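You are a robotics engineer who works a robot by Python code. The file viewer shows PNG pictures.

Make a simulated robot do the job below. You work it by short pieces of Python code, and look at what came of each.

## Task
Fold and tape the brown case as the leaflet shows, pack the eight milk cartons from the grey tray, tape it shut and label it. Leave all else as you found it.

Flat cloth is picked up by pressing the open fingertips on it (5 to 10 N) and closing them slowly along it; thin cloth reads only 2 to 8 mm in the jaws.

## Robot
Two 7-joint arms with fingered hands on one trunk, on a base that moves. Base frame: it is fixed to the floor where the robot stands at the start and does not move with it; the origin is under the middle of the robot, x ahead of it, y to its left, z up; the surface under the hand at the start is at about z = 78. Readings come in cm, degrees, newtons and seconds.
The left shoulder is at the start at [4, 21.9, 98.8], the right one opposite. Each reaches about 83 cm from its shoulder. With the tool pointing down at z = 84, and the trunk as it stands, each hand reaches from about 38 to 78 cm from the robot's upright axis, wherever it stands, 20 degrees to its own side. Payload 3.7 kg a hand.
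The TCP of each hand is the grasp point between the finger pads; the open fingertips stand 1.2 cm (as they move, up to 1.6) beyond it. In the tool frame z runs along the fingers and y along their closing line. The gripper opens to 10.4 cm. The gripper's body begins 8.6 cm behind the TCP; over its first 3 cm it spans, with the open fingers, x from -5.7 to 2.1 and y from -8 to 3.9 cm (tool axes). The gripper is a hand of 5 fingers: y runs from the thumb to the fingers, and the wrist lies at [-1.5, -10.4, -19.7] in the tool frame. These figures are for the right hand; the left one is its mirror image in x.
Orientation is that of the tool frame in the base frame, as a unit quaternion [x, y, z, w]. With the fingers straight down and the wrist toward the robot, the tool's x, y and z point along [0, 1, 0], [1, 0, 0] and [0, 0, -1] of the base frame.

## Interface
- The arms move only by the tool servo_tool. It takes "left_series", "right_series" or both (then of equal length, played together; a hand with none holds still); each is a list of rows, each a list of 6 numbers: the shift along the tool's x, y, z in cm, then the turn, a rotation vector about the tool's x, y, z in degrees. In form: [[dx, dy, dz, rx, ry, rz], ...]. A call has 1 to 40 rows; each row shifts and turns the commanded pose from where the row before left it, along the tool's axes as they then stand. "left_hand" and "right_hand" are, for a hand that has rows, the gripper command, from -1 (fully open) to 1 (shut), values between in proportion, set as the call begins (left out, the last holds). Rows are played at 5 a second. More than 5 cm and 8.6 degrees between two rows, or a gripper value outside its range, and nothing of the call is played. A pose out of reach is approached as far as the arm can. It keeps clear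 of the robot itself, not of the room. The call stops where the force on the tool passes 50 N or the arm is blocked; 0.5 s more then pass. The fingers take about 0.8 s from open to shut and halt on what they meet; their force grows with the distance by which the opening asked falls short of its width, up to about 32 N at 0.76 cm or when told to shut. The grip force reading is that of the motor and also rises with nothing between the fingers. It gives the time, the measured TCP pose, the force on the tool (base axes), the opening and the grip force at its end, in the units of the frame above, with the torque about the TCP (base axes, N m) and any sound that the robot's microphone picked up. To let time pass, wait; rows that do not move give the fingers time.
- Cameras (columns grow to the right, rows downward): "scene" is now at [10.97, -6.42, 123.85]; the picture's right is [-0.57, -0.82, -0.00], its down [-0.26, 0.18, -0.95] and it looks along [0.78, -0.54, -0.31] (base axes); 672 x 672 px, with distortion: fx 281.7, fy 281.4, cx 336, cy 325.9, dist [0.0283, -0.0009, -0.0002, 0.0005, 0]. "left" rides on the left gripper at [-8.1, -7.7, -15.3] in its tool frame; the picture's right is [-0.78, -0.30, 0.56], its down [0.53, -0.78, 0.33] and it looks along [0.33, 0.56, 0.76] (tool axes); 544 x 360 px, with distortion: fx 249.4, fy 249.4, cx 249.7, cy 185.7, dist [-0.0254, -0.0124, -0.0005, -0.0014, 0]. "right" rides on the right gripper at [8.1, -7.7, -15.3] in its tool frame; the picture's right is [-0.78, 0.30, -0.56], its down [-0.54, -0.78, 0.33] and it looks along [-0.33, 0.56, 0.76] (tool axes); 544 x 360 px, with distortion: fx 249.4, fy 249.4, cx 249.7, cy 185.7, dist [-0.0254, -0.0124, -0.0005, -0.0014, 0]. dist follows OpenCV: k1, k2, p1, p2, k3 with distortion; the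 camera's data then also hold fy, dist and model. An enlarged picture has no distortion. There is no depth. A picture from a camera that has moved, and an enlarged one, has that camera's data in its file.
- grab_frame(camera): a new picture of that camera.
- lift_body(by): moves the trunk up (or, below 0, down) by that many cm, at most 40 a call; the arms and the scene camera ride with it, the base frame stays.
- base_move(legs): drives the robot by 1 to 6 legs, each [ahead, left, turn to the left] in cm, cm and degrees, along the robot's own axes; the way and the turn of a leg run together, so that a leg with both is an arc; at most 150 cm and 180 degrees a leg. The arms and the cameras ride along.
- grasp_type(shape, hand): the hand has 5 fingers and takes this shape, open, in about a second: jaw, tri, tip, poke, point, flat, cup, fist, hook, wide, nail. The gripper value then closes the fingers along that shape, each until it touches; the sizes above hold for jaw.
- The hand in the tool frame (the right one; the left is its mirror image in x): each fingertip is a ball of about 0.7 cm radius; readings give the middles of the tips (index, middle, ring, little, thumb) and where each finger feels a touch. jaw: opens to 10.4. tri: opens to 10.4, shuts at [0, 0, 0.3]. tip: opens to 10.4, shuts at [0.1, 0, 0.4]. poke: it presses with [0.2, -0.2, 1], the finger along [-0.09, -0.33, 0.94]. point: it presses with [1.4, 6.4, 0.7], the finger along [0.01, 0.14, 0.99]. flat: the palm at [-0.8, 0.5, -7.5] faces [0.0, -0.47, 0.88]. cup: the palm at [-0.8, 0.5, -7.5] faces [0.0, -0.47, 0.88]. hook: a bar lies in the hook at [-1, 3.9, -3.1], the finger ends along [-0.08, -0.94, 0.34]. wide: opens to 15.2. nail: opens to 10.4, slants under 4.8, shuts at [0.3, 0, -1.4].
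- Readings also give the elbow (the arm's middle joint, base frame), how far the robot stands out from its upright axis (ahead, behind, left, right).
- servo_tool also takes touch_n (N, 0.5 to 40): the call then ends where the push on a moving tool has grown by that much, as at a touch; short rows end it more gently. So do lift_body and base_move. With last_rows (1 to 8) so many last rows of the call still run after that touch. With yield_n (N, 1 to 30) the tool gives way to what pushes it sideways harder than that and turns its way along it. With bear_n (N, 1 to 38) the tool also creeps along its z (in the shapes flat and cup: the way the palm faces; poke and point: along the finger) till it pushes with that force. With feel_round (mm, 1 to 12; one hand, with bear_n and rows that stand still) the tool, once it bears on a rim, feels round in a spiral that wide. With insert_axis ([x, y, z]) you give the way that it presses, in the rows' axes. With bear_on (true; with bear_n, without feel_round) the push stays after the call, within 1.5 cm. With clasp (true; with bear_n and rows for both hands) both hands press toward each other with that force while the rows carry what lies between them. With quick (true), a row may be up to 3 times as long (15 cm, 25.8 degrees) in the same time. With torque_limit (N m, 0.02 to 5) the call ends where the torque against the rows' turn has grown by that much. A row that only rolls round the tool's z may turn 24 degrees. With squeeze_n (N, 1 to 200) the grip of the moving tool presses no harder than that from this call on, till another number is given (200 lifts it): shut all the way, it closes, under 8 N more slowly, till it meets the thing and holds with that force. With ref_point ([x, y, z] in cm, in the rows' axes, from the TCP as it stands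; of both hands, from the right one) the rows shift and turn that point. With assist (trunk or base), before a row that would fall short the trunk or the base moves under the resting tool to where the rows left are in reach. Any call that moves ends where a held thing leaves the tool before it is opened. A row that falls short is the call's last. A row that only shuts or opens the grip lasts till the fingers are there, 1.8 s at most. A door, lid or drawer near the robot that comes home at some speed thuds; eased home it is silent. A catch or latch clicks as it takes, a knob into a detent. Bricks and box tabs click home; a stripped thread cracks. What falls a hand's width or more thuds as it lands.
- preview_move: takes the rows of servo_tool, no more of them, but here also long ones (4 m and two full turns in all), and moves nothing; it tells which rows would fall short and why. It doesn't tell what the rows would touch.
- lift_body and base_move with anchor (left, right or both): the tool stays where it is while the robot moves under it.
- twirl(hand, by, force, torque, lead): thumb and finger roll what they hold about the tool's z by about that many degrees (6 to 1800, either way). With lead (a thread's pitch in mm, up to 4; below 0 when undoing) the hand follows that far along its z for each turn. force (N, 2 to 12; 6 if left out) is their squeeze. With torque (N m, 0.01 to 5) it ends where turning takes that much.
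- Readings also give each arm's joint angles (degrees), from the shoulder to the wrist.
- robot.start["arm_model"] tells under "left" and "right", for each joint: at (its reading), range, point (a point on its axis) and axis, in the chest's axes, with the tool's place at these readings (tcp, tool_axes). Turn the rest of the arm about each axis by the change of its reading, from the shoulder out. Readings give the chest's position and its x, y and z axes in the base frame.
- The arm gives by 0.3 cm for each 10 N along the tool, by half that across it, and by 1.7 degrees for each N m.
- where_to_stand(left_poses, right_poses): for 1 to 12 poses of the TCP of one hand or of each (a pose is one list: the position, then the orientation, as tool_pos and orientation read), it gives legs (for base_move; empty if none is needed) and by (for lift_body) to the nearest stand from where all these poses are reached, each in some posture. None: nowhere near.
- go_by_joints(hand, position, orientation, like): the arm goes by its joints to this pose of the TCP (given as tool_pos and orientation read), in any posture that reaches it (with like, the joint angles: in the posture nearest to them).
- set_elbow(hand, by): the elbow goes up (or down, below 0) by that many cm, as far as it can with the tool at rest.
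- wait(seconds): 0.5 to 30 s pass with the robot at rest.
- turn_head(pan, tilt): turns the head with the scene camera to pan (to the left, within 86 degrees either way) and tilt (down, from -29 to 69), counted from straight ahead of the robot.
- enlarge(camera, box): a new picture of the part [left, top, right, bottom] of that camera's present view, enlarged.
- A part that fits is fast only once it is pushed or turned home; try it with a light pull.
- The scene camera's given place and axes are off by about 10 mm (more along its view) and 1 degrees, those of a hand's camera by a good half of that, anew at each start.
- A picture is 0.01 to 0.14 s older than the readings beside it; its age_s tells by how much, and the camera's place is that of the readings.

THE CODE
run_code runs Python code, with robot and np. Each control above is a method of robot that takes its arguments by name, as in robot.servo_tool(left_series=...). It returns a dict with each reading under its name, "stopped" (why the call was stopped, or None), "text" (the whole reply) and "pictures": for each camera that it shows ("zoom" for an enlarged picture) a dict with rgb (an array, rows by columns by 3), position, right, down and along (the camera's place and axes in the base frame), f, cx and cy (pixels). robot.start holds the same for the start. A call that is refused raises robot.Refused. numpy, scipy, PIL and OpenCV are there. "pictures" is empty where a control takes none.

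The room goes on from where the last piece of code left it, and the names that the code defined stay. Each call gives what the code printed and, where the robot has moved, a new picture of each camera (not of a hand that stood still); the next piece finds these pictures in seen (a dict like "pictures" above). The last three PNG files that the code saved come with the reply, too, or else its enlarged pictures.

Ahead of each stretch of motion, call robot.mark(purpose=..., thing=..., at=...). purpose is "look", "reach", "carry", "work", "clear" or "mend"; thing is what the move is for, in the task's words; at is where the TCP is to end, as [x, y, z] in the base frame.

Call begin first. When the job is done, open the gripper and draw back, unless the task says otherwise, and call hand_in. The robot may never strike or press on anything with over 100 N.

Request:
begin()

```text
The code runs in /workdir/runs/start0.
time: 0.0
left_tool_pos: [53.39, -1.15, 97.97]
left_orientation: [0.707, 0.707, 0.0, -0.002]
left_wrist_force: [0.2, -0.2, 0.8]
left_torque: [0.0, -0.03, -0.01]
left_finger_gap: 10.35
left_grip_force: 0.1
left_shape: jaw
left_fingertips: [[-0.61, 5.83, 0.25], [1.06, 5.88, 0.4], [2.75, 5.97, 0.05], [4.29, 5.73, -1.87], [0.0, -5.87, 0.18]]
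left_joint angles: [108.8, 12.9, -79.7, 83.5, -108.3, 93.7, -111.6]
left_elbow: [33.43, 26.93, 109.39]
right_tool_pos: [40.68, -44.51, 94.42]
right_orientation: [0.707, 0.707, 0.0, 0.0]
right_wrist_force: [0.4, 0.0, -0.5]
right_torque: [0.01, 0.01, 0.0]
right_finger_gap: 10.35
right_grip_force: 0.0
right_shape: jaw
right_fingertips: [[0.6, 5.72, 0.24], [-1.15, 5.87, 0.39], [-2.79, 5.97, 0.01], [-4.24, 5.76, -1.89], [0.0, -5.92, 0.22]]
right_joint angles: [37.4, 77.3, 3.6, 109.2, 79.2, -97.8, 18.1]
right_elbow: [9.63, -53.16, 94.43]
trunk travel left (down, up): [-22.5, 24.6]
robot x, y, heading: [0.01, 0.06, -0.3]
stands out: [61.0, 42.8, 33.5, 59.8]
chest position: [0.12, -0.2, 98.79]
chest axes: [[1.0, 0.0, -0.0011], [0.0, 1.0, 0.002], [0.0011, -0.002, 1.0]]
head pan, tilt: [-34.9, 18.1]
at 0 s; pictures: scene, right, left
```

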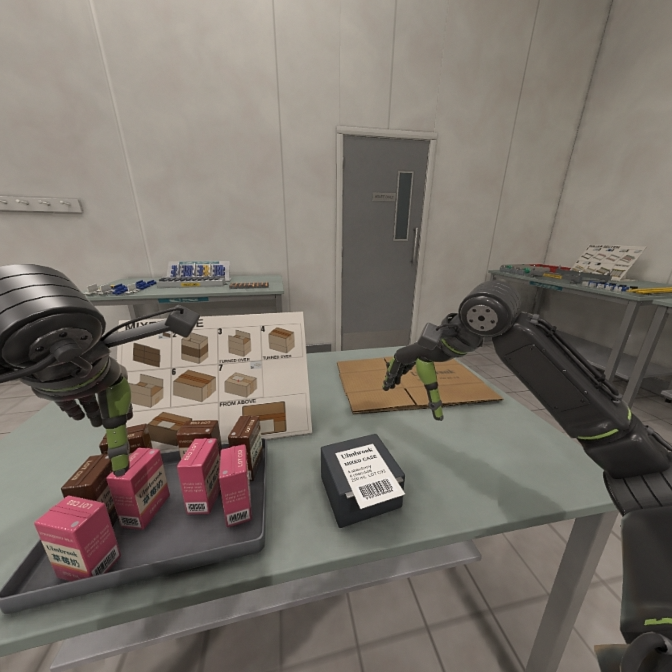

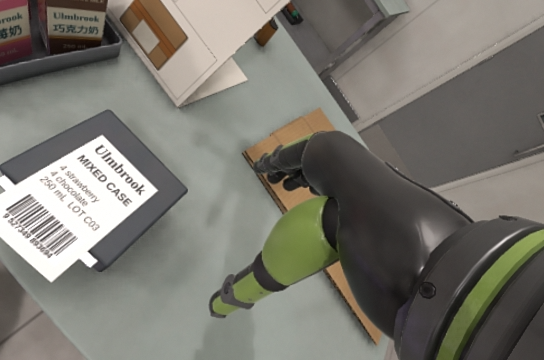

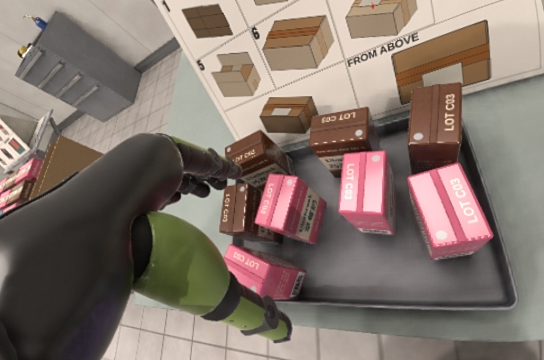

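```python
print(robot.start.keys())
print(robot.start['arm_model'])
r=robot.enlarge(camera='scene',box=[110,290,330,460])
print(r['text'])
r=robot.enlarge(camera='scene',box=[320,330,520,440])
r=robot.enlarge(camera='left',box=[160,0,544,170])
```

```text
dict_keys(['stopped', 'text', 'time', 'left_tool_pos', 'left_orientation', 'left_wrist_force', 'left_torque', 'left_finger_gap', 'left_grip_force', 'left_shape', 'left_fingertips', 'left_joint angles', 'left_elbow', 'right_tool_pos', 'right_orientation', 'right_wrist_force', 'right_torque', 'right_finger_gap', 'right_grip_force', 'right_shape', 'right_fingertips', 'right_joint angles', 'right_elbow', 'trunk travel left (down, up)', 'robot x, y, heading', 'stands out', 'chest position', 'chest axes', 'head pan, tilt', 'pictures', 'arm_model'])
{'left': {'at': [108.81, 12.93, -79.69, 83.46, -108.32, 93.74, -111.64], 'range': [[-66.0, 170.0], [-23.0, 147.0], [-147.0, 147.0], [2.0, 144.0], [-164.0, 164.0], [-115.0, 115.0], [-172.0, 172.0]], 'point': [[3.89, 15.26, 0.03], [3.89, 22.11, 0.02], [12.67, 24.25, 3.01], [33.45, 27.32, 10.49], [37.63, 19.3, 13.65], [42.7, 0.85, 19.16], [46.01, 0.84, 14.78]], 'axis': [[0.0, -1.0, 0.002], [-0.3234, 0.0019, 0.9462], [-0.9223, -0.2244, -0.3148], [0.3561, -0.1763, -0.9177], [-0.2545, 0.9266, -0.2768], [0.7416, 0.3707, 0.5591], [-0.6028, 0.0024, 0.7979]], 'slides': [False, False, False, False, False, False, False], 'tcp': [53.17, -0.71, -0.54], 'tool_axes': [[-0.0001, 1.0, -0.0032], [1.0, 0.0001, 0.0013], [0.0013, -0.0032, -1.0]]}, 'right': {'at': [37.38, 77.3, 3.58, 109.2, 79.17, -97.82, 18.06], 'range': [[-66.0, 170.0], [-23.0, 147.0], [-147.0, 147.0], [2.0, 144.0], [-164.0, 164.0], [-115.0, 115.0], [-172.0, 172.0]], 'point': [[3.89, -14.86, 0.09], [3.89, -21.71, 0.11], [5.16, -31.0,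 -1.53], [9.64, -52.69, -4.06], [16.66, -51.65, 2.38], [29.99, -45.49, 15.83], [33.31, -45.5, 11.44]], 'axis': [[0.0, -1.0, 0.002], [-0.794, -0.0012, -0.608], [0.1337, -0.9759, -0.1726], [-0.6415, -0.2179, 0.7355], [0.6694, 0.3093, 0.6755], [0.2475, -0.9501, 0.1898], [0.6029, -0.0023, -0.7978]], 'slides': [False, False, False, False, False, False, False], 'tcp': [40.46, -44.05, -3.89], 'tool_axes': [[-0.0002, 1.0, -0.003], [1.0, 0.0002, 0.0013], [0.0013, -0.003, -1.0]]}}
3.11 times; it has an f, cx and cy of its own
at 0 s; pictures: 002_zoom.png, 003_zoom.png, 004_zoom.png
```

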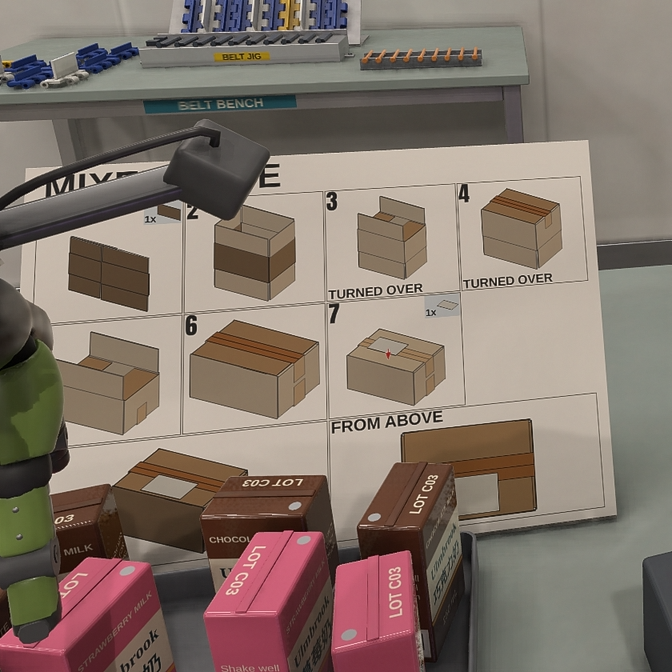

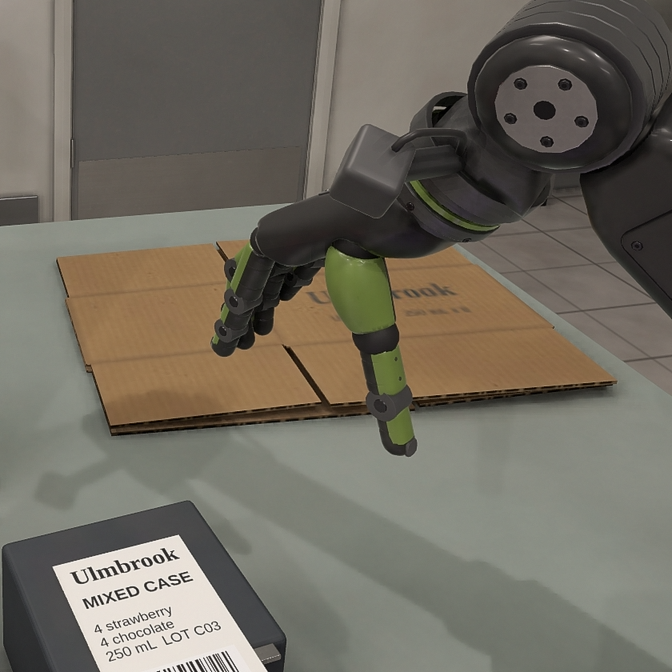

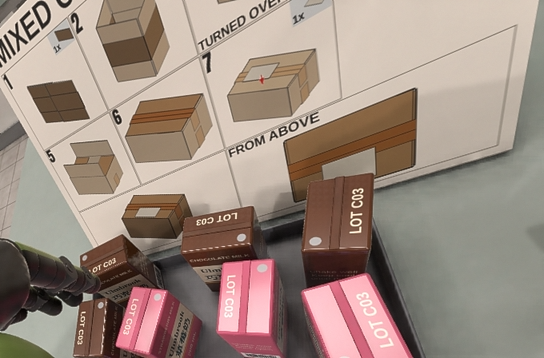

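```python
r=robot.enlarge(camera='scene',box=[125,325,220,415])
r=robot.enlarge(camera='scene',box=[210,320,305,415])
r=robot.enlarge(camera='scene',box=[130,385,310,450])
```

```text
at 0 s; pictures: 005_zoom.png, 006_zoom.png, 007_zoom.png
```

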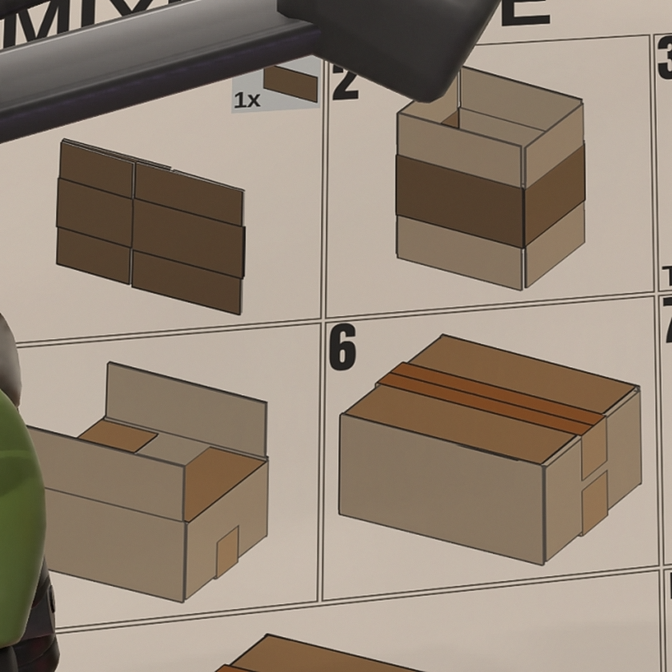

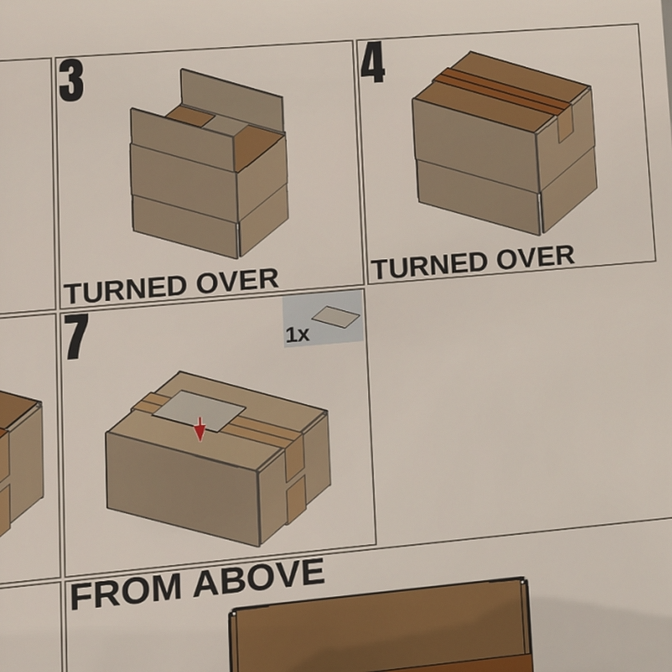

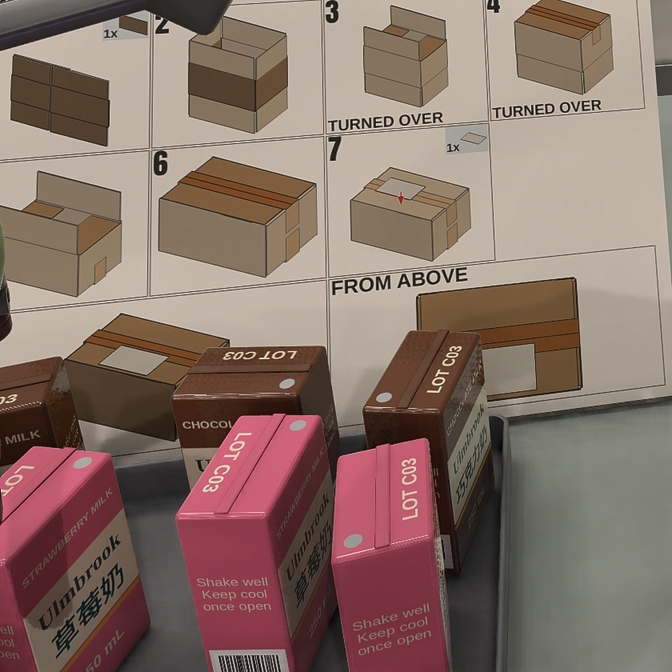

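```python
r=robot.enlarge(camera='right',box=[170,0,350,120])
r=robot.enlarge(camera='right',box=[0,90,220,300])
r=robot.enlarge(camera='left',box=[0,0,220,220])
for k,v in robot.start['pictures'].items():
    print(k,{a:b for a,b in v.items() if a!='rgb'})
```

```text
scene {'position': array([ 10.97,  -6.42, 123.85]), 'right': array([-0.5725, -0.8199, -0.001 ]), 'down': array([-0.2553,  0.1795, -0.95  ]), 'along': array([ 0.7791, -0.5437, -0.3121]), 'f': 281.7, 'cx': 336.0, 'cy': 325.9, 'fy': 281.4, 'dist': array([ 0.0283, -0.0009, -0.0002,  0.0005,  0.    ]), 'model': 'radial', 'age_s': 0.091}
right {'position': array([ 32.97, -36.31, 109.82]), 'right': array([ 0.2965, -0.7758,  0.5569]), 'down': array([-0.7765, -0.5353, -0.3323]), 'along': array([ 0.556 , -0.334 , -0.7612]), 'f': 249.4, 'cx': 249.7, 'cy': 185.7, 'fy': 249.4, 'dist': array([-0.0254, -0.0124, -0.0005, -0.0014,  0.    ]), 'model': 'radial', 'age_s': 0.088}
left {'position': array([ 45.8 ,  -9.2 , 113.33]), 'right': array([-0.2968, -0.7754, -0.5575]), 'down': array([-0.7779,  0.5349, -0.3297]), 'along': array([ 0.5538,  0.3359, -0.7619]), 'f': 249.4, 'cx': 249.7, 'cy': 185.7, 'fy': 249.4, 'dist': array([-0.0254, -0.0124, -0.0005, -0.0014,  0.    ]), 'model': 'radial', 'age_s': 0.068}
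at 0 s; pictures: 008_zoom.png, 009_zoom.png, 010_zoom.png
```

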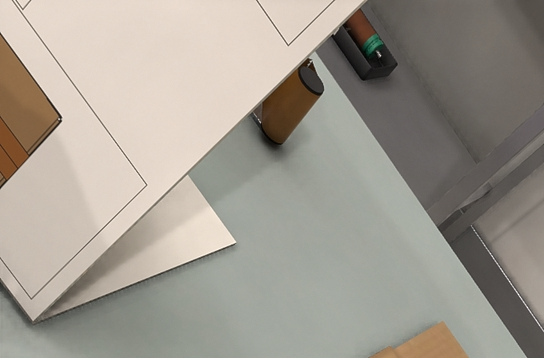

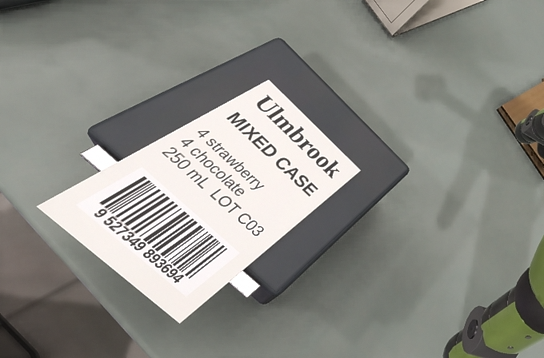

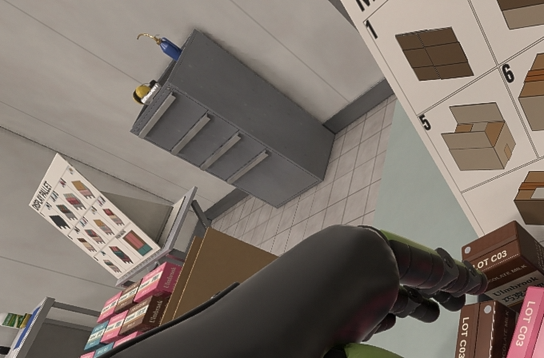

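```python
import cv2
from PIL import Image, ImageDraw
from scipy.spatial.transform import Rotation as Rot
np.set_printoptions(precision=2,suppress=True,linewidth=160)
def ray(P,u,v):
    fx=P['f']; fy=P.get('fy',fx)
    K=np.array([[fx,0,P['cx']],[0,fy,P['cy']],[0,0,1.]])
    d=np.array(P.get('dist',np.zeros(5)),float)
    p=cv2.undistortPoints(np.array([[[u,v]]],float),K,d)[0,0]
    w=p[0]*np.array(P['right'])+p[1]*np.array(P['down'])+np.array(P['along'])
    return w/np.linalg.norm(w)
def onz(P,u,v,z):
    w=ray(P,u,v); o=np.array(P['position']); return o+w*(z-o[2])/w[2]
def onplane(P,u,v,p0,n):
    w=ray(P,u,v); o=np.array(P['position']); n=np.array(n,float); return o+w*((np.array(p0)-o)@n)/(w@n)
def proj(P,X):
    X=np.atleast_2d(np.array(X,float))-np.array(P['position'])
    c=np.c_[X@np.array(P['right']),X@np.array(P['down']),X@np.array(P['along'])]
    fx=P['f']; fy=P.get('fy',fx)
    K=np.array([[fx,0,P['cx']],[0,fy,P['cy']],[0,0,1.]])
    d=np.array(P.get('dist',np.zeros(5)),float)
    return cv2.projectPoints(c,np.zeros(3),np.zeros(3),K,d)[0][:,0]
def tri(*obs):
    A=np.zeros((3,3));b=np.zeros(3)
    for P,u,v in obs:
        w=ray(P,u,v);M=np.eye(3)-np.outer(w,w);A+=M;b+=M@np.array(P['position'])
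    X=np.linalg.solve(A,b)
    res=[np.linalg.norm(np.cross(X-np.array(P['position']),ray(P,u,v))) for P,u,v in obs]
    return X,np.round(res,2)
S0=robot.start['pictures']['scene'];R0=robot.start['pictures']['right'];L0=robot.start['pictures']['left']
for n,p in dict(caseFL=(337,361),caseNL=(352,412),caseNR=(502,398),caseFR=(455,355),tabNR=(610,511),tabN0=(0,643),tabFar=(330,351),tabL=(0,440),leafR=(312,433),trayNR=(263,548),trayNL=(0,612),trayFR=(266,445),dispNL=(340,527),dispNR=(404,506)).items():
    print(n,onz(S0,*p,78))
print('tape',onz(R0,261,46,78))
print('far edge',onz(R0,287,32,78),onz(R0,330,100,78))
print('leaf',onz(R0,181,106,78),onz(R0,248,80,78))
print('label corners',tri((S0,371,444),(R0,145,178)),tri((S0,334,451),(R0,107,133)))
```

```text
caseFL [ 90.33 -62.24  78.  ]
caseNL [ 61.9  -47.19  78.  ]
caseNR [ 42.55 -87.26  78.  ]
caseFR [  68.24 -103.61   78.  ]
tabNR [ 14.95 -66.4   78.  ]
tabN0 [50.98 13.36 78.  ]
tabFar [ 99.77 -65.38  78.  ]
tabL [100.86  25.09  78.  ]
leafR [ 60.83 -34.12  78.  ]
trayNR [ 42.76 -14.97  78.  ]
trayNL [55.12 14.37 78.  ]
trayFR [ 63.37 -23.54  78.  ]
dispNL [ 38.57 -26.42  78.  ]
dispNR [ 35.15 -37.84  78.  ]
tape [ 91.56 -40.22  78.  ]
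far edge [106.57 -44.31  78.  ] [ 95.91 -63.69  78.  ]
leaf [ 61.43 -34.26  78.  ] [ 78.12 -41.47  78.  ]
label corners (array([ 43.16, -36.3 ,  86.64]), array([0.51, 0.51])) (array([ 46.47, -30.72,  85.04]), array([0.02, 0.02]))
at 0 s; pictures: none, as the robot has not moved
```

```python
robot.mark(purpose='look',thing='table, brown case and tape',at=[40.7,-44.5,114.4])
r=robot.lift_body(by=20)
r=robot.turn_head(pan=-55,tilt=32)
print(r['text'])
S1=r['pictures']['scene'] if 'scene' in r['pictures'] else None
```

```text
time: 4.2
left_tool_pos: [53.51, -0.95, 117.97]
left_orientation: [0.707, 0.707, 0.0, -0.002]
left_wrist_force: [-0.2, 0.4, 0.9]
left_torque: [0.03, -0.01, 0.01]
left_finger_gap: 10.35
left_grip_force: 0.0
left_shape: jaw
left_fingertips: [[-0.61, 5.83, 0.25], [1.06, 5.88, 0.4], [2.75, 5.97, 0.05], [4.29, 5.73, -1.87], [0.0, -5.87, 0.18]]
left_joint angles: [108.8, 13.1, -79.7, 83.7, -108.3, 93.8, -111.5]
left_elbow: [33.31, 27.06, 128.99]
right_tool_pos: [40.8, -44.53, 114.42]
right_orientation: [0.707, 0.707, 0.0, 0.0]
right_wrist_force: [0.5, 0.3, 0.6]
right_torque: [-0.01, 0.01, -0.01]
right_finger_gap: 10.35
right_grip_force: 0.0
right_shape: jaw
right_fingertips: [[0.6, 5.72, 0.24], [-1.15, 5.87, 0.39], [-2.79, 5.97, 0.01], [-4.24, 5.76, -1.89], [0.0, -5.92, 0.22]]
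right_joint angles: [36.7, 77.3, 4.3, 109.4, 79.3, -97.9, 18.1]
right_elbow: [9.57, -52.82, 114.67]
trunk travel left (down, up): [-42.5, 4.6]
robot x, y, heading: [0.01, 0.06, -0.3]
stands out: [61.0, 32.6, 33.6, 59.9]
chest position: [0.18, -0.22, 118.78]
chest axes: [[1.0, 0.0, -0.002], [0.0, 1.0, 0.002], [0.002, -0.002, 1.0]]
head pan, tilt: [-55.1, 32.0]
at 4 s; pictures: scene, right, left
```

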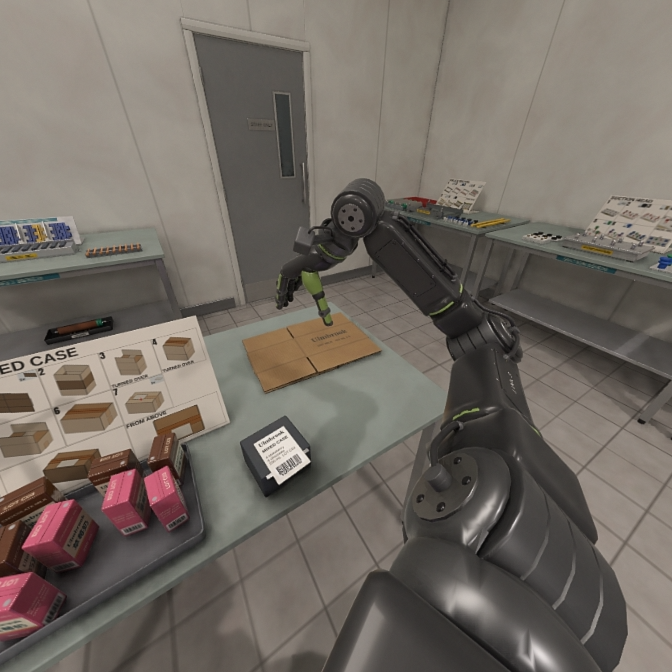

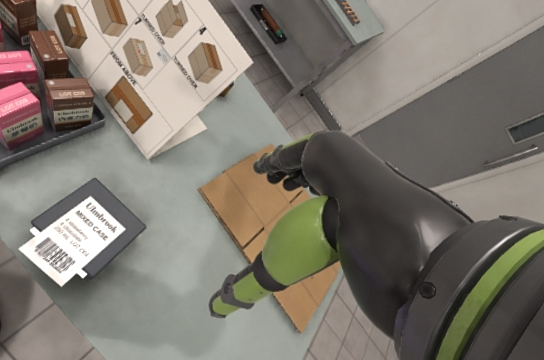

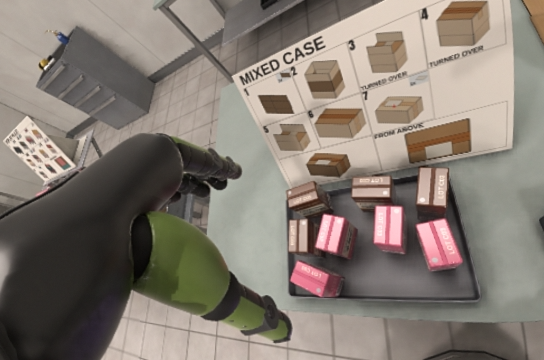

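```python
S1=seen['scene'];R1=seen['right'];L1=seen['left']
r=robot.enlarge(camera='scene',box=[235,280,390,435]); Z1=r['pictures']['zoom']
r=robot.enlarge(camera='left',box=[380,100,500,180]); Z2=r['pictures']['zoom']
r=robot.enlarge(camera='left',box=[240,20,460,170]); Z3=r['pictures']['zoom']
print({a:b for a,b in Z1.items() if a!='rgb'})
```

```text
{'position': array([  8.14,  -8.68, 141.32]), 'right': array([-0.82, -0.57,  0.  ]), 'down': array([-0.31,  0.44, -0.85]), 'along': array([ 0.48, -0.69, -0.53]), 'f': 1223.7, 'cx': 437.3, 'cy': 199.3, 'age_s': 0.086}
at 4 s; pictures: 014_zoom.png, 015_zoom.png, 016_zoom.png
```

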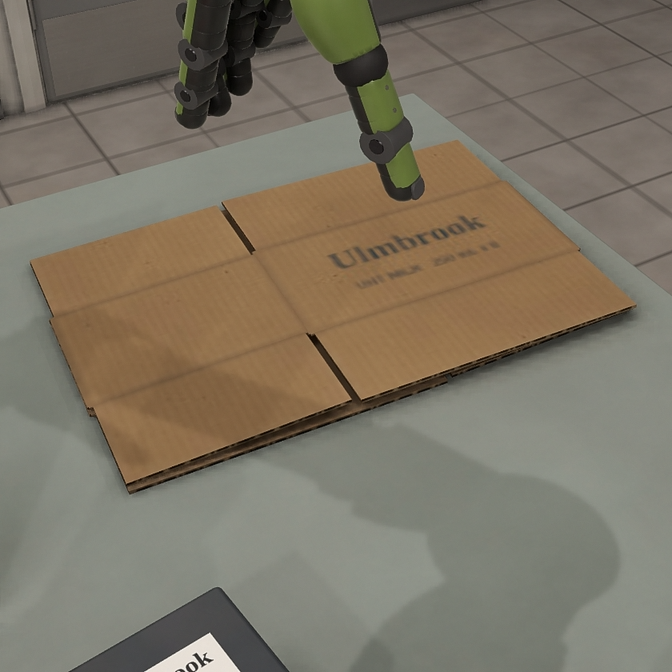

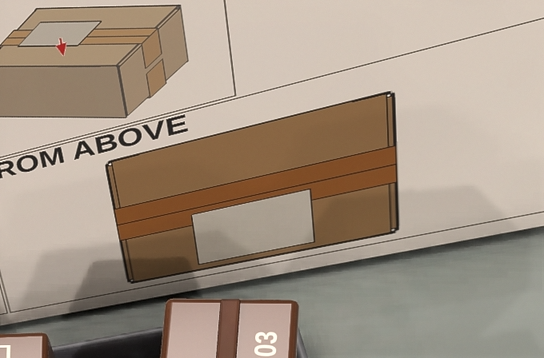

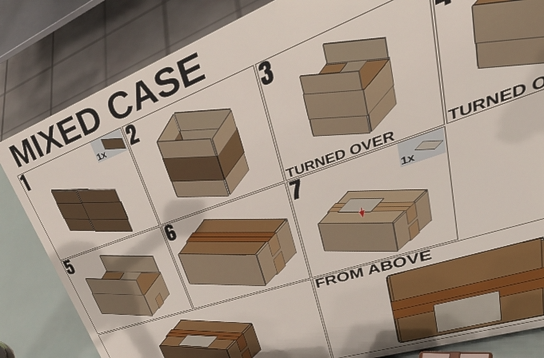

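```python
print('caseNL',tri((Z1,128,484),(S0,352,410),(R1,198,189),(R0,243,154)))
print('caseNR',tri((Z1,636,305),(S0,502,398),(R1,302,333),(R0,385,348)))
print('caseFL',tri((Z1,30,260),(S0,337,361),(R1,272,144),(R0,319,108)))
pts=dict(NL=(128,484),Nslot=(358,400),NR=(636,305),FL=(30,260),Fslot=(221,205),FR=(458,140),bNL=(89,408),bNm=(311,334),bNR=(580,250),bFL=(50,319),bFm=(253,253),bFR=(508,181))
for z in (79,):
  for k,p in pts.items(): print(k,onz(Z1,*p,z))
print('tabFR',onz(Z1,413,93,78),'tab far',onz(Z1,0,208,78),'tab right',onz(Z1,672,300,78))
print('tabNR',onz(S1,447,397,78),'tabN',onz(S1,0,664,78))
for p in [(290,296),(480,300),(450,162),(287,190)]: print('tray',onz(L1,*p,80))
for p in [(130,313),(535,323),(218,85),(160,270)]: print('tabL',onz(L1,*p,78))
for p in [(640,420),(478,290),(372,275),(240,305),(180,315)]: print('floor',onz(S1,*p,0))
```

```text
caseNL (array([ 60.52, -46.48,  79.41]), array([0.25, 0.39, 0.03, 0.58]))
caseNR (array([ 41.76, -85.38,  79.56]), array([0.43, 0.43, 0.44, 0.85]))
caseFL (array([ 87.53, -60.2 ,  79.4 ]), array([0.4 , 0.22, 0.05, 0.59]))
NL [ 61.16 -46.95  79.  ]
Nslot [ 53.39 -63.04  79.  ]
NR [ 41.57 -85.82  79.  ]
FL [ 88.63 -60.96  79.  ]
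Fslot [ 81.08 -77.34  79.  ]
FR [  69.68 -100.63   79.  ]
bNL [ 69.42 -50.74  79.  ]
bNm [ 61.47 -67.16  79.  ]
bNR [ 49.44 -90.27  79.  ]
bFL [ 80.45 -56.31  79.  ]
bFm [ 73.17 -73.1   79.  ]
bFR [ 61.08 -96.67  79.  ]
tabFR [  80.87 -108.13   78.  ] tab far [ 99.27 -65.88  78.  ] tab right [ 39.9  -89.47  78.  ]
tabNR [ 15.51 -77.43  78.  ] tabN [53.2  10.06 78.  ]
tray [54.36 14.78 80.  ]
tray [ 41.82 -14.94  80.  ]
tray [ 63.06 -25.02  80.  ]
tray [76.93  5.22 80.  ]
tabL [70.64 73.91 78.  ]
tabL [ 35.77 -19.89  78.  ]
tabL [135.85  12.45  78.  ]
tabL [78.58 56.65 78.  ]
floor [ -74.32 -210.37    0.  ]
floor [  45.69 -352.98    0.  ]
floor [ 170.06 -323.75    0.  ]
floor [ 244.37 -168.67    0.  ]
floor [ 275.59 -120.67    0.  ]
at 4 s; pictures: none, as the robot has not moved
```

```python
TH=np.radians(-24.6)
U=np.array([np.cos(TH),np.sin(TH),0]);V=np.array([-np.sin(TH),np.cos(TH),0]);Zv=np.array([0,0,1.])
def uv(X): X=np.array(X,float); return np.array([X@U,X@V,X[2]])
print('belt bench corner',tri((S1,164,258),(S0,288,292)), uv(tri((S1,164,258),(S0,288,292))[0]))
print('belt bench far corner', uv(tri((S1,148,230),(S0,281,275))[0]))
for p in [(640,420),(478,290),(372,275),(240,305),(180,315)]: print('floor',uv(onz(S1,*p,0)))
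for k,p in pts.items(): print(k,uv(onz(Z1,*p,79.2)))
print(uv(onz(Z1,413,93,78)),uv(onz(Z1,0,208,78)),uv(onz(Z1,672,300,78)),uv(onz(S1,440,404,78)),uv(onz(S1,0,664,78)))
print(uv(onz(R0,261,46,78)))
r=robot.enlarge(camera='scene',box=[380,170,672,470])
```

```text
belt bench corner (array([170.09, -79.69,  89.77]), array([1.34, 1.34])) [187.82  -1.66  89.77]
belt bench far corner [247.61   2.98  92.34]
floor [  19.99 -222.21    0.  ]
floor [ 188.48 -301.92    0.  ]
floor [ 289.4  -223.57    0.  ]
floor [292.41 -51.64   0.  ]
floor [300.81   5.01   0.  ]
NL [ 74.95 -17.19  79.2 ]
Nslot [ 74.58 -35.    79.2 ]
NR [ 73.33 -60.55  79.2 ]
FL [105.66 -18.49  79.2 ]
Fslot [105.61 -36.47  79.2 ]
FR [104.94 -62.31  79.2 ]
bNL [ 84.01 -17.19  79.2 ]
bNm [ 83.61 -35.38  79.2 ]
bNR [ 82.3  -61.31  79.2 ]
bFL [ 96.31 -17.67  79.2 ]
bFm [ 96.69 -35.91  79.2 ]
bFR [ 95.51 -62.28  79.2 ]
[118.55 -64.65  78.  ] [117.69 -18.58  78.  ] [ 73.52 -64.74  78.  ] [ 45.46 -60.01  78.  ] [44.18 31.3  78.  ]
[99.99  1.54 78.  ]
at 4 s; pictures: 017_zoom.png
```

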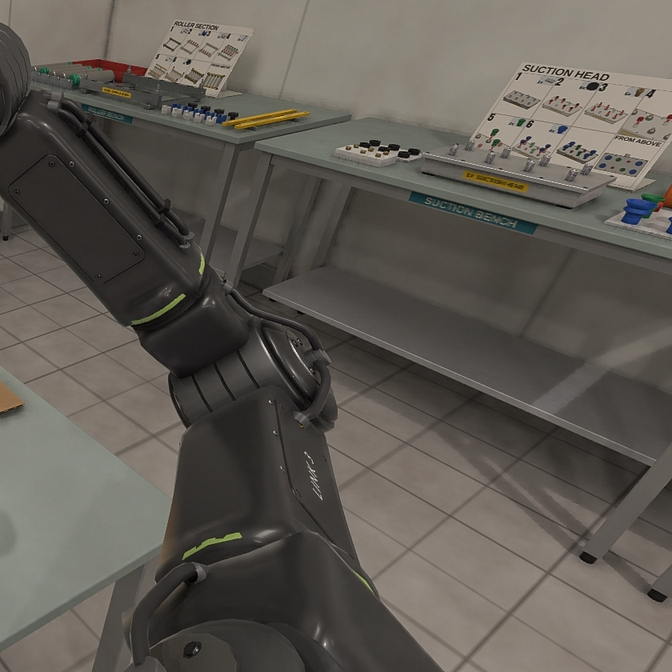

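```python
ST={}
def upd(r):
    ST.update({k:v for k,v in r.items() if k not in('pictures','text')}); return r
def basepose():
    x,y,h=ST['robot x, y, heading']; p=uv([x,y,0]); return np.array([p[0],p[1],h-np.degrees(TH)])
def legs_for(wps,start=None):
    cur=basepose() if start is None else np.array(start,float); out=[]
    for w in wps:
        w=np.array(w,float); a=np.radians(cur[2]); d=w[:2]-cur[:2]
        b=np.array([np.cos(a)*d[0]+np.sin(a)*d[1],-np.sin(a)*d[0]+np.cos(a)*d[1]])
        dh=(w[2]-cur[2]+180)%360-180; t=np.radians(dh)
        if abs(t)>1e-6:
            Vm=np.array([[np.sin(t),-(1-np.cos(t))],[1-np.cos(t),np.sin(t)]])/t; b=np.linalg.solve(Vm,b)
        out.append([float(round(b[0],2)),float(round(b[1],2)),float(round(dh,2))]); cur=w
    return out
def W(u,v,z): return U*u+V*v+Zv*z
ST['robot x, y, heading']=[0.01,0.06,-0.3]
lg=legs_for([(-4,-68,24.3),(50,-116,90),(100,-116,100)]); print(lg)
robot.mark(purpose='reach',thing='brown case and tape (drive round the table)',at=list(W(120,-62,114)))
r=upd(robot.base_move(legs=lg)); print(r['stopped'],r['robot x, y, heading'],basepose())
r=upd(robot.turn_head(pan=-15,tilt=30))
print(r['text'])
```

```text
[[-31.64, -60.39, 0.0], [-11.66, -75.47, 65.7], [-4.36, -49.87, 10.0]]
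None [45.39, -148.6, 75.6] [ 103.13 -116.22  100.2 ]
time: 17.6
left_tool_pos: [59.82, -96.83, 118.1]
left_orientation: [0.123, 0.992, -0.001, -0.001]
left_wrist_force: [-0.5, -0.1, 0.0]
left_torque: [0.01, -0.02, 0.01]
left_finger_gap: 10.35
left_grip_force: 0.0
left_shape: jaw
left_fingertips: [[-0.61, 5.83, 0.25], [1.06, 5.88, 0.4], [2.75, 5.97, 0.05], [4.29, 5.73, -1.87], [0.0, -5.87, 0.18]]
left_joint angles: [108.9, 12.9, -79.7, 83.6, -108.3, 93.8, -111.5]
left_elbow: [27.56, -108.74, 129.49]
right_tool_pos: [98.58, -119.85, 114.62]
right_orientation: [0.124, 0.992, -0.001, 0.0]
right_wrist_force: [1.2, -0.7, 0.1]
right_torque: [0.01, 0.0, 0.02]
right_finger_gap: 10.35
right_grip_force: 0.0
right_shape: jaw
right_fingertips: [[0.6, 5.72, 0.24], [-1.15, 5.87, 0.39], [-2.79, 5.97, 0.01], [-4.24, 5.76, -1.89], [0.0, -5.92, 0.22]]
right_joint angles: [36.9, 77.3, 4.1, 109.3, 79.3, -97.9, 18.1]
right_elbow: [98.87, -152.09, 114.79]
trunk travel left (down, up): [-42.5, 4.6]
robot x, y, heading: [45.4, -148.6, 75.7]
stands out: [61.0, 32.6, 33.5, 59.9]
chest position: [45.93, -148.21, 118.73]
chest axes: [[0.2461, 0.9693, -0.002], [-0.9693, 0.2461, 0.0021], [0.0025, 0.0014, 1.0]]
head pan, tilt: [-15.0, 29.9]
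at 18 s; pictures: scene, right, left
```

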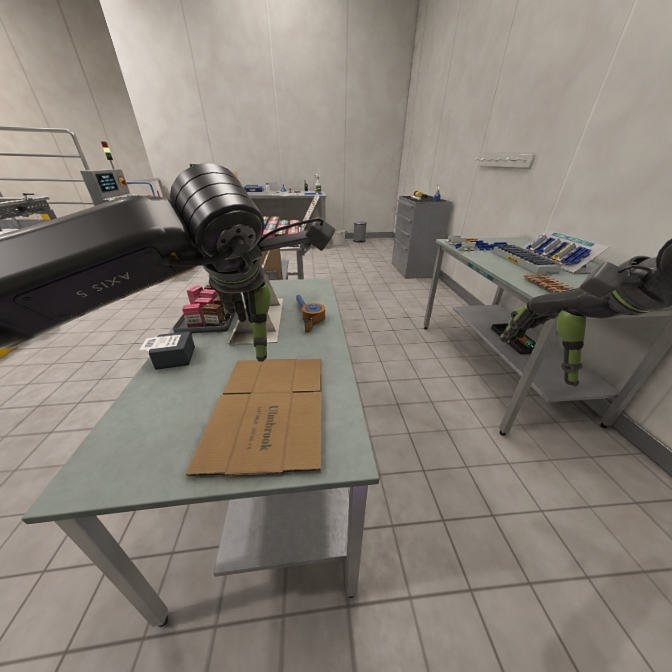

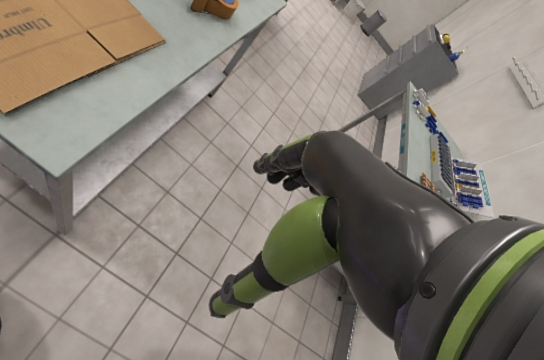

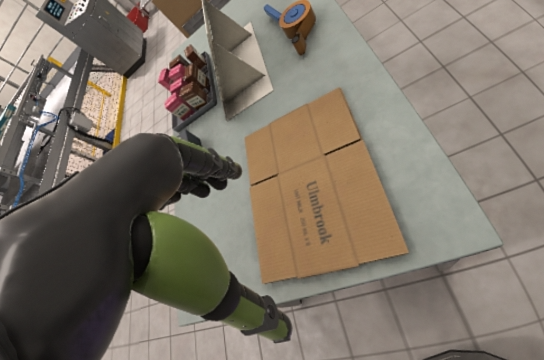

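```python
S2=seen['scene'];R2=seen['right'];L2=seen['left']
Z4=robot.enlarge(camera='scene',box=[280,280,345,345])['pictures']['zoom']
Z5=robot.enlarge(camera='left',box=[240,0,340,66])['pictures']['zoom']
Z6=robot.enlarge(camera='scene',box=[180,345,335,500])['pictures']['zoom']
for p in [(503,436),(425,329),(606,426)]: print('bench foot',uv(onz(S2,*p,0)))
for p in [(23,518),(379,480),(331,280),(163,625),(351,600)]: print('table',uv(onz(S2,*p,78)),uv(onz(S2,*p,0)))
```

```text
bench foot [211.77   2.32   0.  ]
bench foot [210.26 127.49   0.  ]
bench foot [277.85   5.26   0.  ]
table [ 42.88 -66.1   78.  ] [-31.86 -20.6    0.  ]
table [116.89 -65.23  78.  ] [132.77 -18.66   0.  ]
table [114.38  64.23  78.  ] [127.19 269.33   0.  ]
table [ 78.01 -84.92  78.  ] [ 46.28 -62.45   0.  ]
table [107.82 -84.78  78.  ] [112.61 -62.14   0.  ]
at 18 s; pictures: 021_zoom.png, 022_zoom.png, 023_zoom.png
```

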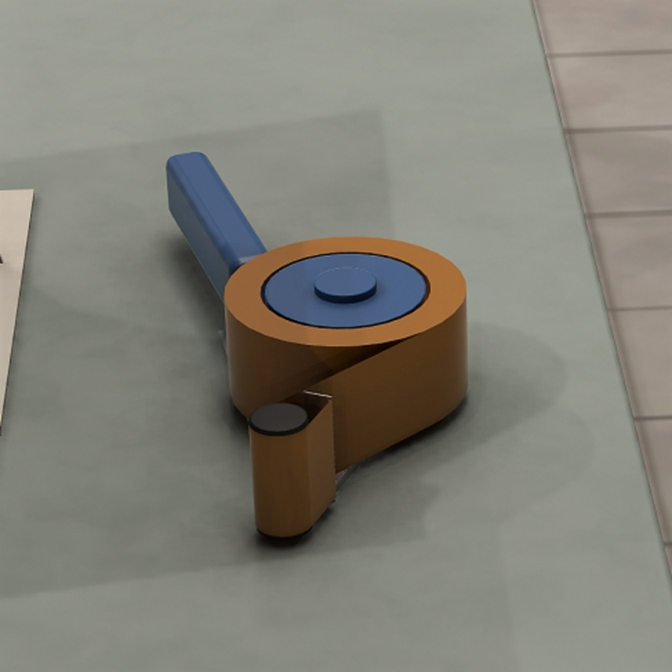

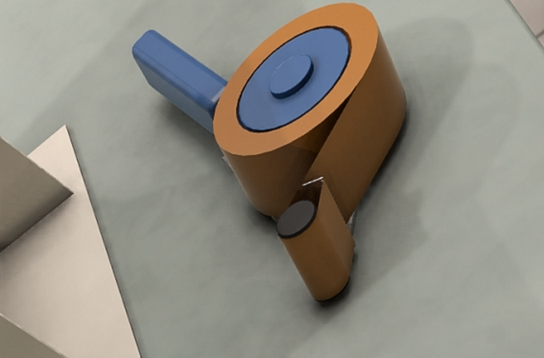

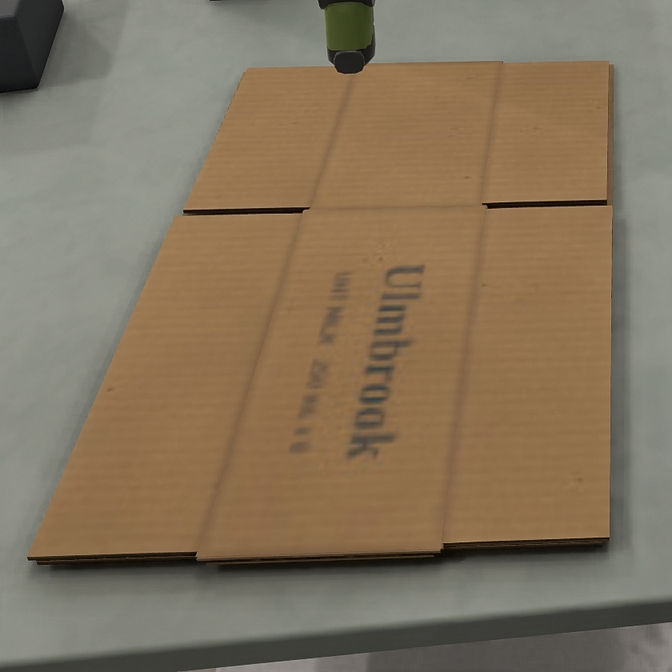

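```python
AM=robot.start['arm_model']
from scipy.optimize import least_squares
def rodr(ax,a):
    x,y,z=ax;K=np.array([[0,-z,y],[z,0,-x],[-y,x,0]]);return np.eye(3)+np.sin(a)*K+(1-np.cos(a))*K@K
for h in AM:
    m=AM[h]; m['A']=np.array(m['axis'])/np.linalg.norm(m['axis'],axis=1)[:,None]; m['P']=np.array(m['point']); m['q0']=np.array(m['at']); m['rg']=np.array(m['range'])
    m['R0']=Rot.from_matrix(np.array(m['tool_axes']).T).as_matrix()
def fk(h,q,full=False):
    m=AM[h];R=np.eye(3);t=np.zeros(3);ps=[];axs=[]
    for i in range(7):
        ps.append(R@m['P'][i]+t);axs.append(R@m['A'][i])
        Ri=rodr(m['A'][i],np.radians(q[i]-m['q0'][i])); t=R@(m['P'][i]-Ri@m['P'][i])+t; R=R@Ri
    p=R@np.array(m['tcp'])+t;Rt=R@m['R0']
    return (p,Rt,np.array(ps),np.array(axs)) if full else (p,Rt)
def chest():
    return np.array(ST['chest position']),np.array(ST['chest axes']).T
for h in('left','right'):
    p,R,ps,axs=fk(h,ST[h+'_joint angles'],True);c,C=chest();print(h,c+C@p,ST[h+'_tool_pos'],c+C@ps[3],ST[h+'_elbow'])
    print(np.linalg.norm(ps[3]-ps[1]),np.linalg.norm(ps[5]-ps[3]))
    print(fk(h,np.zeros(7),True))
x,y,hd=ST['robot x, y, heading'];a=np.radians(hd);B=np.array([[np.cos(a),np.sin(a)],[-np.sin(a),np.cos(a)]])
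for z in (20,30,40):
    print(z,[B@(onz(L2,*p,z)[:2]-[x,y]) for p in [(442,358),(465,350),(520,358)]],[B@(onz(R2,*p,z)[:2]-[x,y]) for p in [(0,318),(2,330)]])
r=robot.enlarge(camera='left',box=[400,270,544,360])
r=robot.enlarge(camera='scene',box=[200,440,400,640])
```

```text
left [ 59.73 -96.93 118.13] [59.82, -96.83, 118.1] [  27.72 -109.07  129.26] [27.56, -108.74, 129.49]
31.789284419007267 29.349485461051042
(array([  0.46,  20.44, -83.03]), array([[ 0. ,  0.8, -0.6],
       [ 1. , -0. , -0. ],
       [-0. , -0.6, -0.8]]), array([[  3.89,  15.26,   0.03],
       [  3.89,  22.11,   0.02],
       [  3.9 ,  22.1 ,  -9.5 ],
       [  5.92,  22.06, -31.71],
       [  3.93,  22.03, -41.08],
       [  3.96,  21.99, -60.99],
       [  3.96,  21.98, -66.48]]), array([[ 0., -1.,  0.],
       [ 1.,  0.,  0.],
       [-0.,  0.,  1.],
       [ 0., -1.,  0.],
       [-0.,  0.,  1.],
       [-0., -1.,  0.],
       [-0.,  0.,  1.]]))
right [  98.53 -119.92  114.64] [98.58, -119.85, 114.62] [  99.36 -151.89  114.51] [98.87, -152.09, 114.79]
31.783831504177478 29.352590832764463
(array([  0.45, -20.38, -82.95]), array([[ 0. ,  0.8, -0.6],
       [ 1. , -0. , -0. ],
       [-0. , -0.6, -0.8]]), array([[  3.89, -14.86,   0.09],
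       [  3.89, -21.71,   0.11],
       [  3.9 , -21.73,  -9.41],
       [  5.92, -21.77, -31.61],
       [  3.93, -21.8 , -40.98],
       [  3.95, -21.84, -60.9 ],
       [  3.96, -21.84, -66.4 ]]), array([[ 0., -1.,  0.],
       [-1.,  0., -0.],
       [ 0., -0., -1.],
       [-0., -1.,  0.],
       [ 0., -0., -1.],
       [-0., -1.,  0.],
       [ 0., -0., -1.]]))
20 [array([26.37, -2.02]), array([26.29, -9.54]), array([ 18.51, -22.48])] [array([ 19.08, -22.64]), array([ 16.39, -25.06])]
30 [array([28.12, -2.67]), array([28.05, -9.52]), array([ 20.95, -21.32])] [array([ 20.39, -23.89]), array([ 17.94, -26.09])]
40 [array([29.87, -3.31]), array([29.81, -9.5 ]), array([ 23.4 , -20.16])] [array([ 21.69, -25.14]), array([ 19.48, -27.12])]
at 18 s; pictures: 024_zoom.png, 025_zoom.png
```

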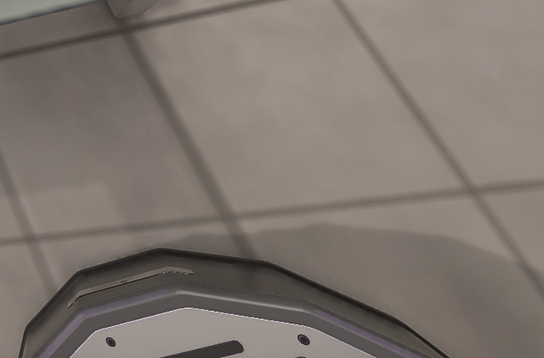

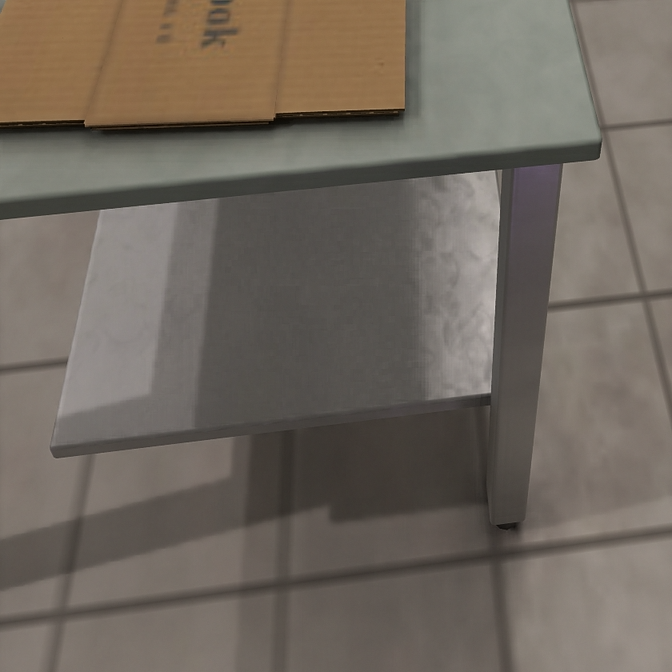

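```python
lg=legs_for([(160,-88,150),(159,-42,180),(152,-40,180)]); print(lg)
robot.mark(purpose='reach',thing='brown case (drive round the table)',at=list(W(99,-39,118)))
r=upd(robot.base_move(legs=lg)); print(r['stopped'],basepose())
r=upd(robot.turn_head(pan=-15,tilt=45))
print(r['text'])
```

```text
[[-9.98, -64.75, 49.7], [13.02, -44.68, 30.0], [7.0, -2.0, 0.0]]
None [155.47 -39.42 179.  ]
time: 27.1
left_tool_pos: [77.54, -76.2, 118.04]
left_orientation: [-0.531, 0.847, -0.001, -0.001]
left_wrist_force: [0.4, -0.8, 0.2]
left_torque: [0.0, 0.01, -0.02]
left_finger_gap: 10.37
left_grip_force: 0.0
left_shape: jaw
left_fingertips: [[-0.61, 5.83, 0.25], [1.06, 5.88, 0.4], [2.75, 5.97, 0.05], [4.29, 5.73, -1.87], [0.0, -5.87, 0.18]]
left_joint angles: [108.9, 12.9, -79.7, 83.6, -108.3, 93.8, -111.5]
left_elbow: [82.85, -110.38, 129.5]
right_tool_pos: [107.85, -42.79, 114.45]
right_orientation: [-0.531, 0.847, -0.001, 0.0]
right_wrist_force: [0.8, -0.7, -0.1]
right_torque: [0.01, 0.04, -0.03]
right_finger_gap: 10.36
right_grip_force: 0.1
right_shape: jaw
right_fingertips: [[0.6, 5.72, 0.24], [-1.15, 5.87, 0.39], [-2.79, 5.97, 0.01], [-4.24, 5.76, -1.89], [0.0, -5.92, 0.22]]
right_joint angles: [36.9, 77.3, 4.1, 109.3, 79.3, -97.9, 18.1]
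right_elbow: [139.45, -48.65, 114.66]
trunk travel left (down, up): [-42.5, 4.6]
robot x, y, heading: [124.97, -100.58, 154.4]
stands out: [61.0, 32.6, 33.5, 59.9]
chest position: [124.87, -100.14, 118.78]
chest axes: [[-0.9001, 0.4356, -0.0021], [-0.4356, -0.9001, 0.0021], [-0.001, 0.0028, 1.0]]
head pan, tilt: [-15.0, 45.0]
at 27 s; pictures: scene, right, left
```

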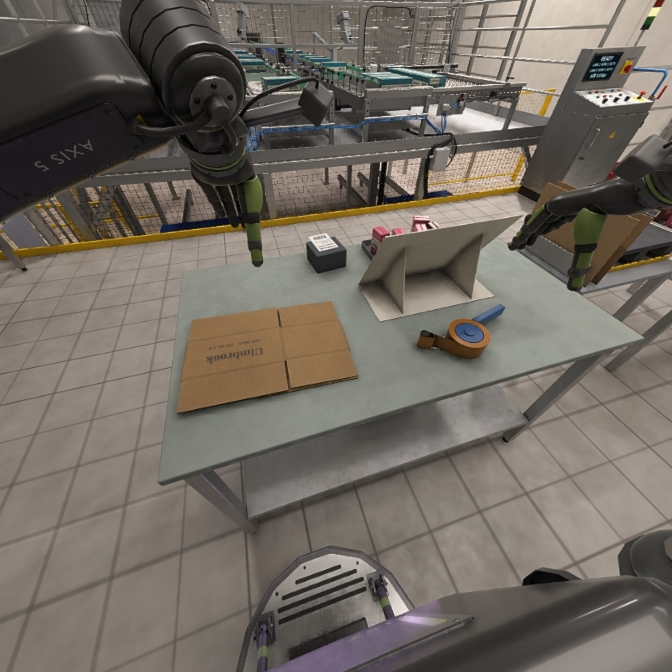

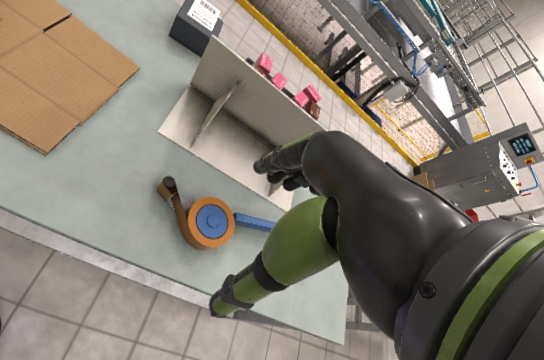

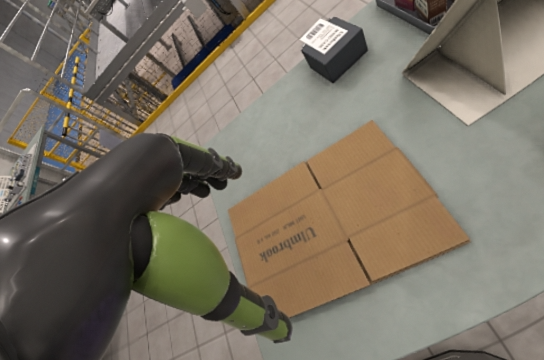

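```python
S3=seen['scene'];R3=seen['right'];L3=seen['left']
ST3=dict(ST)
def zoom(cam,box): return robot.enlarge(camera=cam,box=[int(b) for b in box])['pictures']['zoom']
Z7=zoom('scene',[165,255,375,465])
Z8=zoom('scene',[405,275,515,385])
Z9=zoom('right',[130,160,290,266])
```

```text
at 27 s; pictures: 029_zoom.png, 030_zoom.png, 031_zoom.png
```

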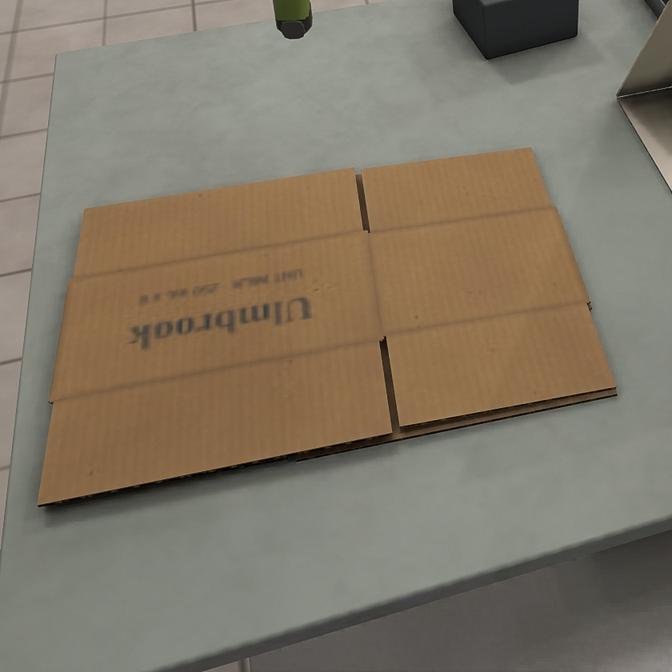

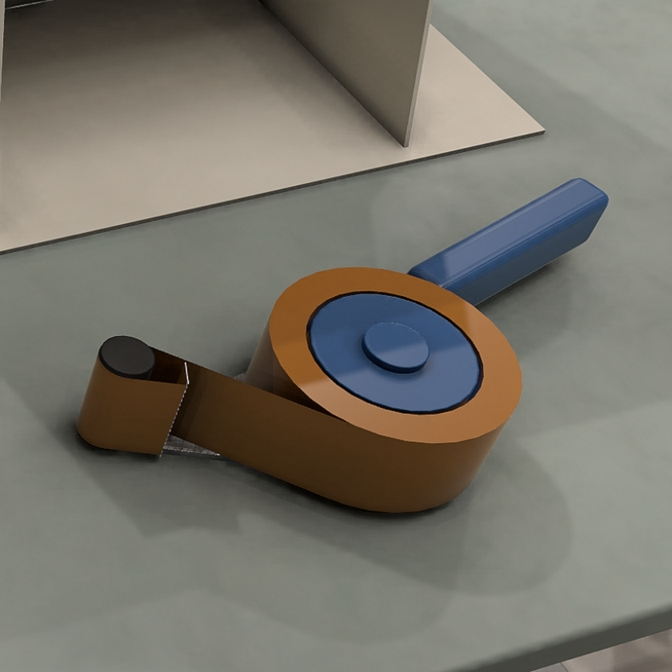

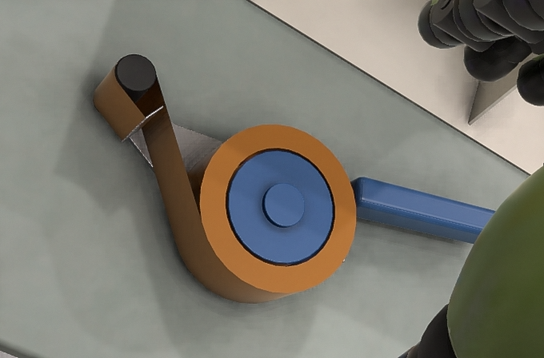

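```python
Z10=zoom('left',[190,110,500,330])
Z11=zoom('scene',[265,340,365,410])
Z12=zoom('right',[0,20,220,166])
```

```text
at 27 s; pictures: 032_zoom.png, 033_zoom.png, 034_zoom.png
```

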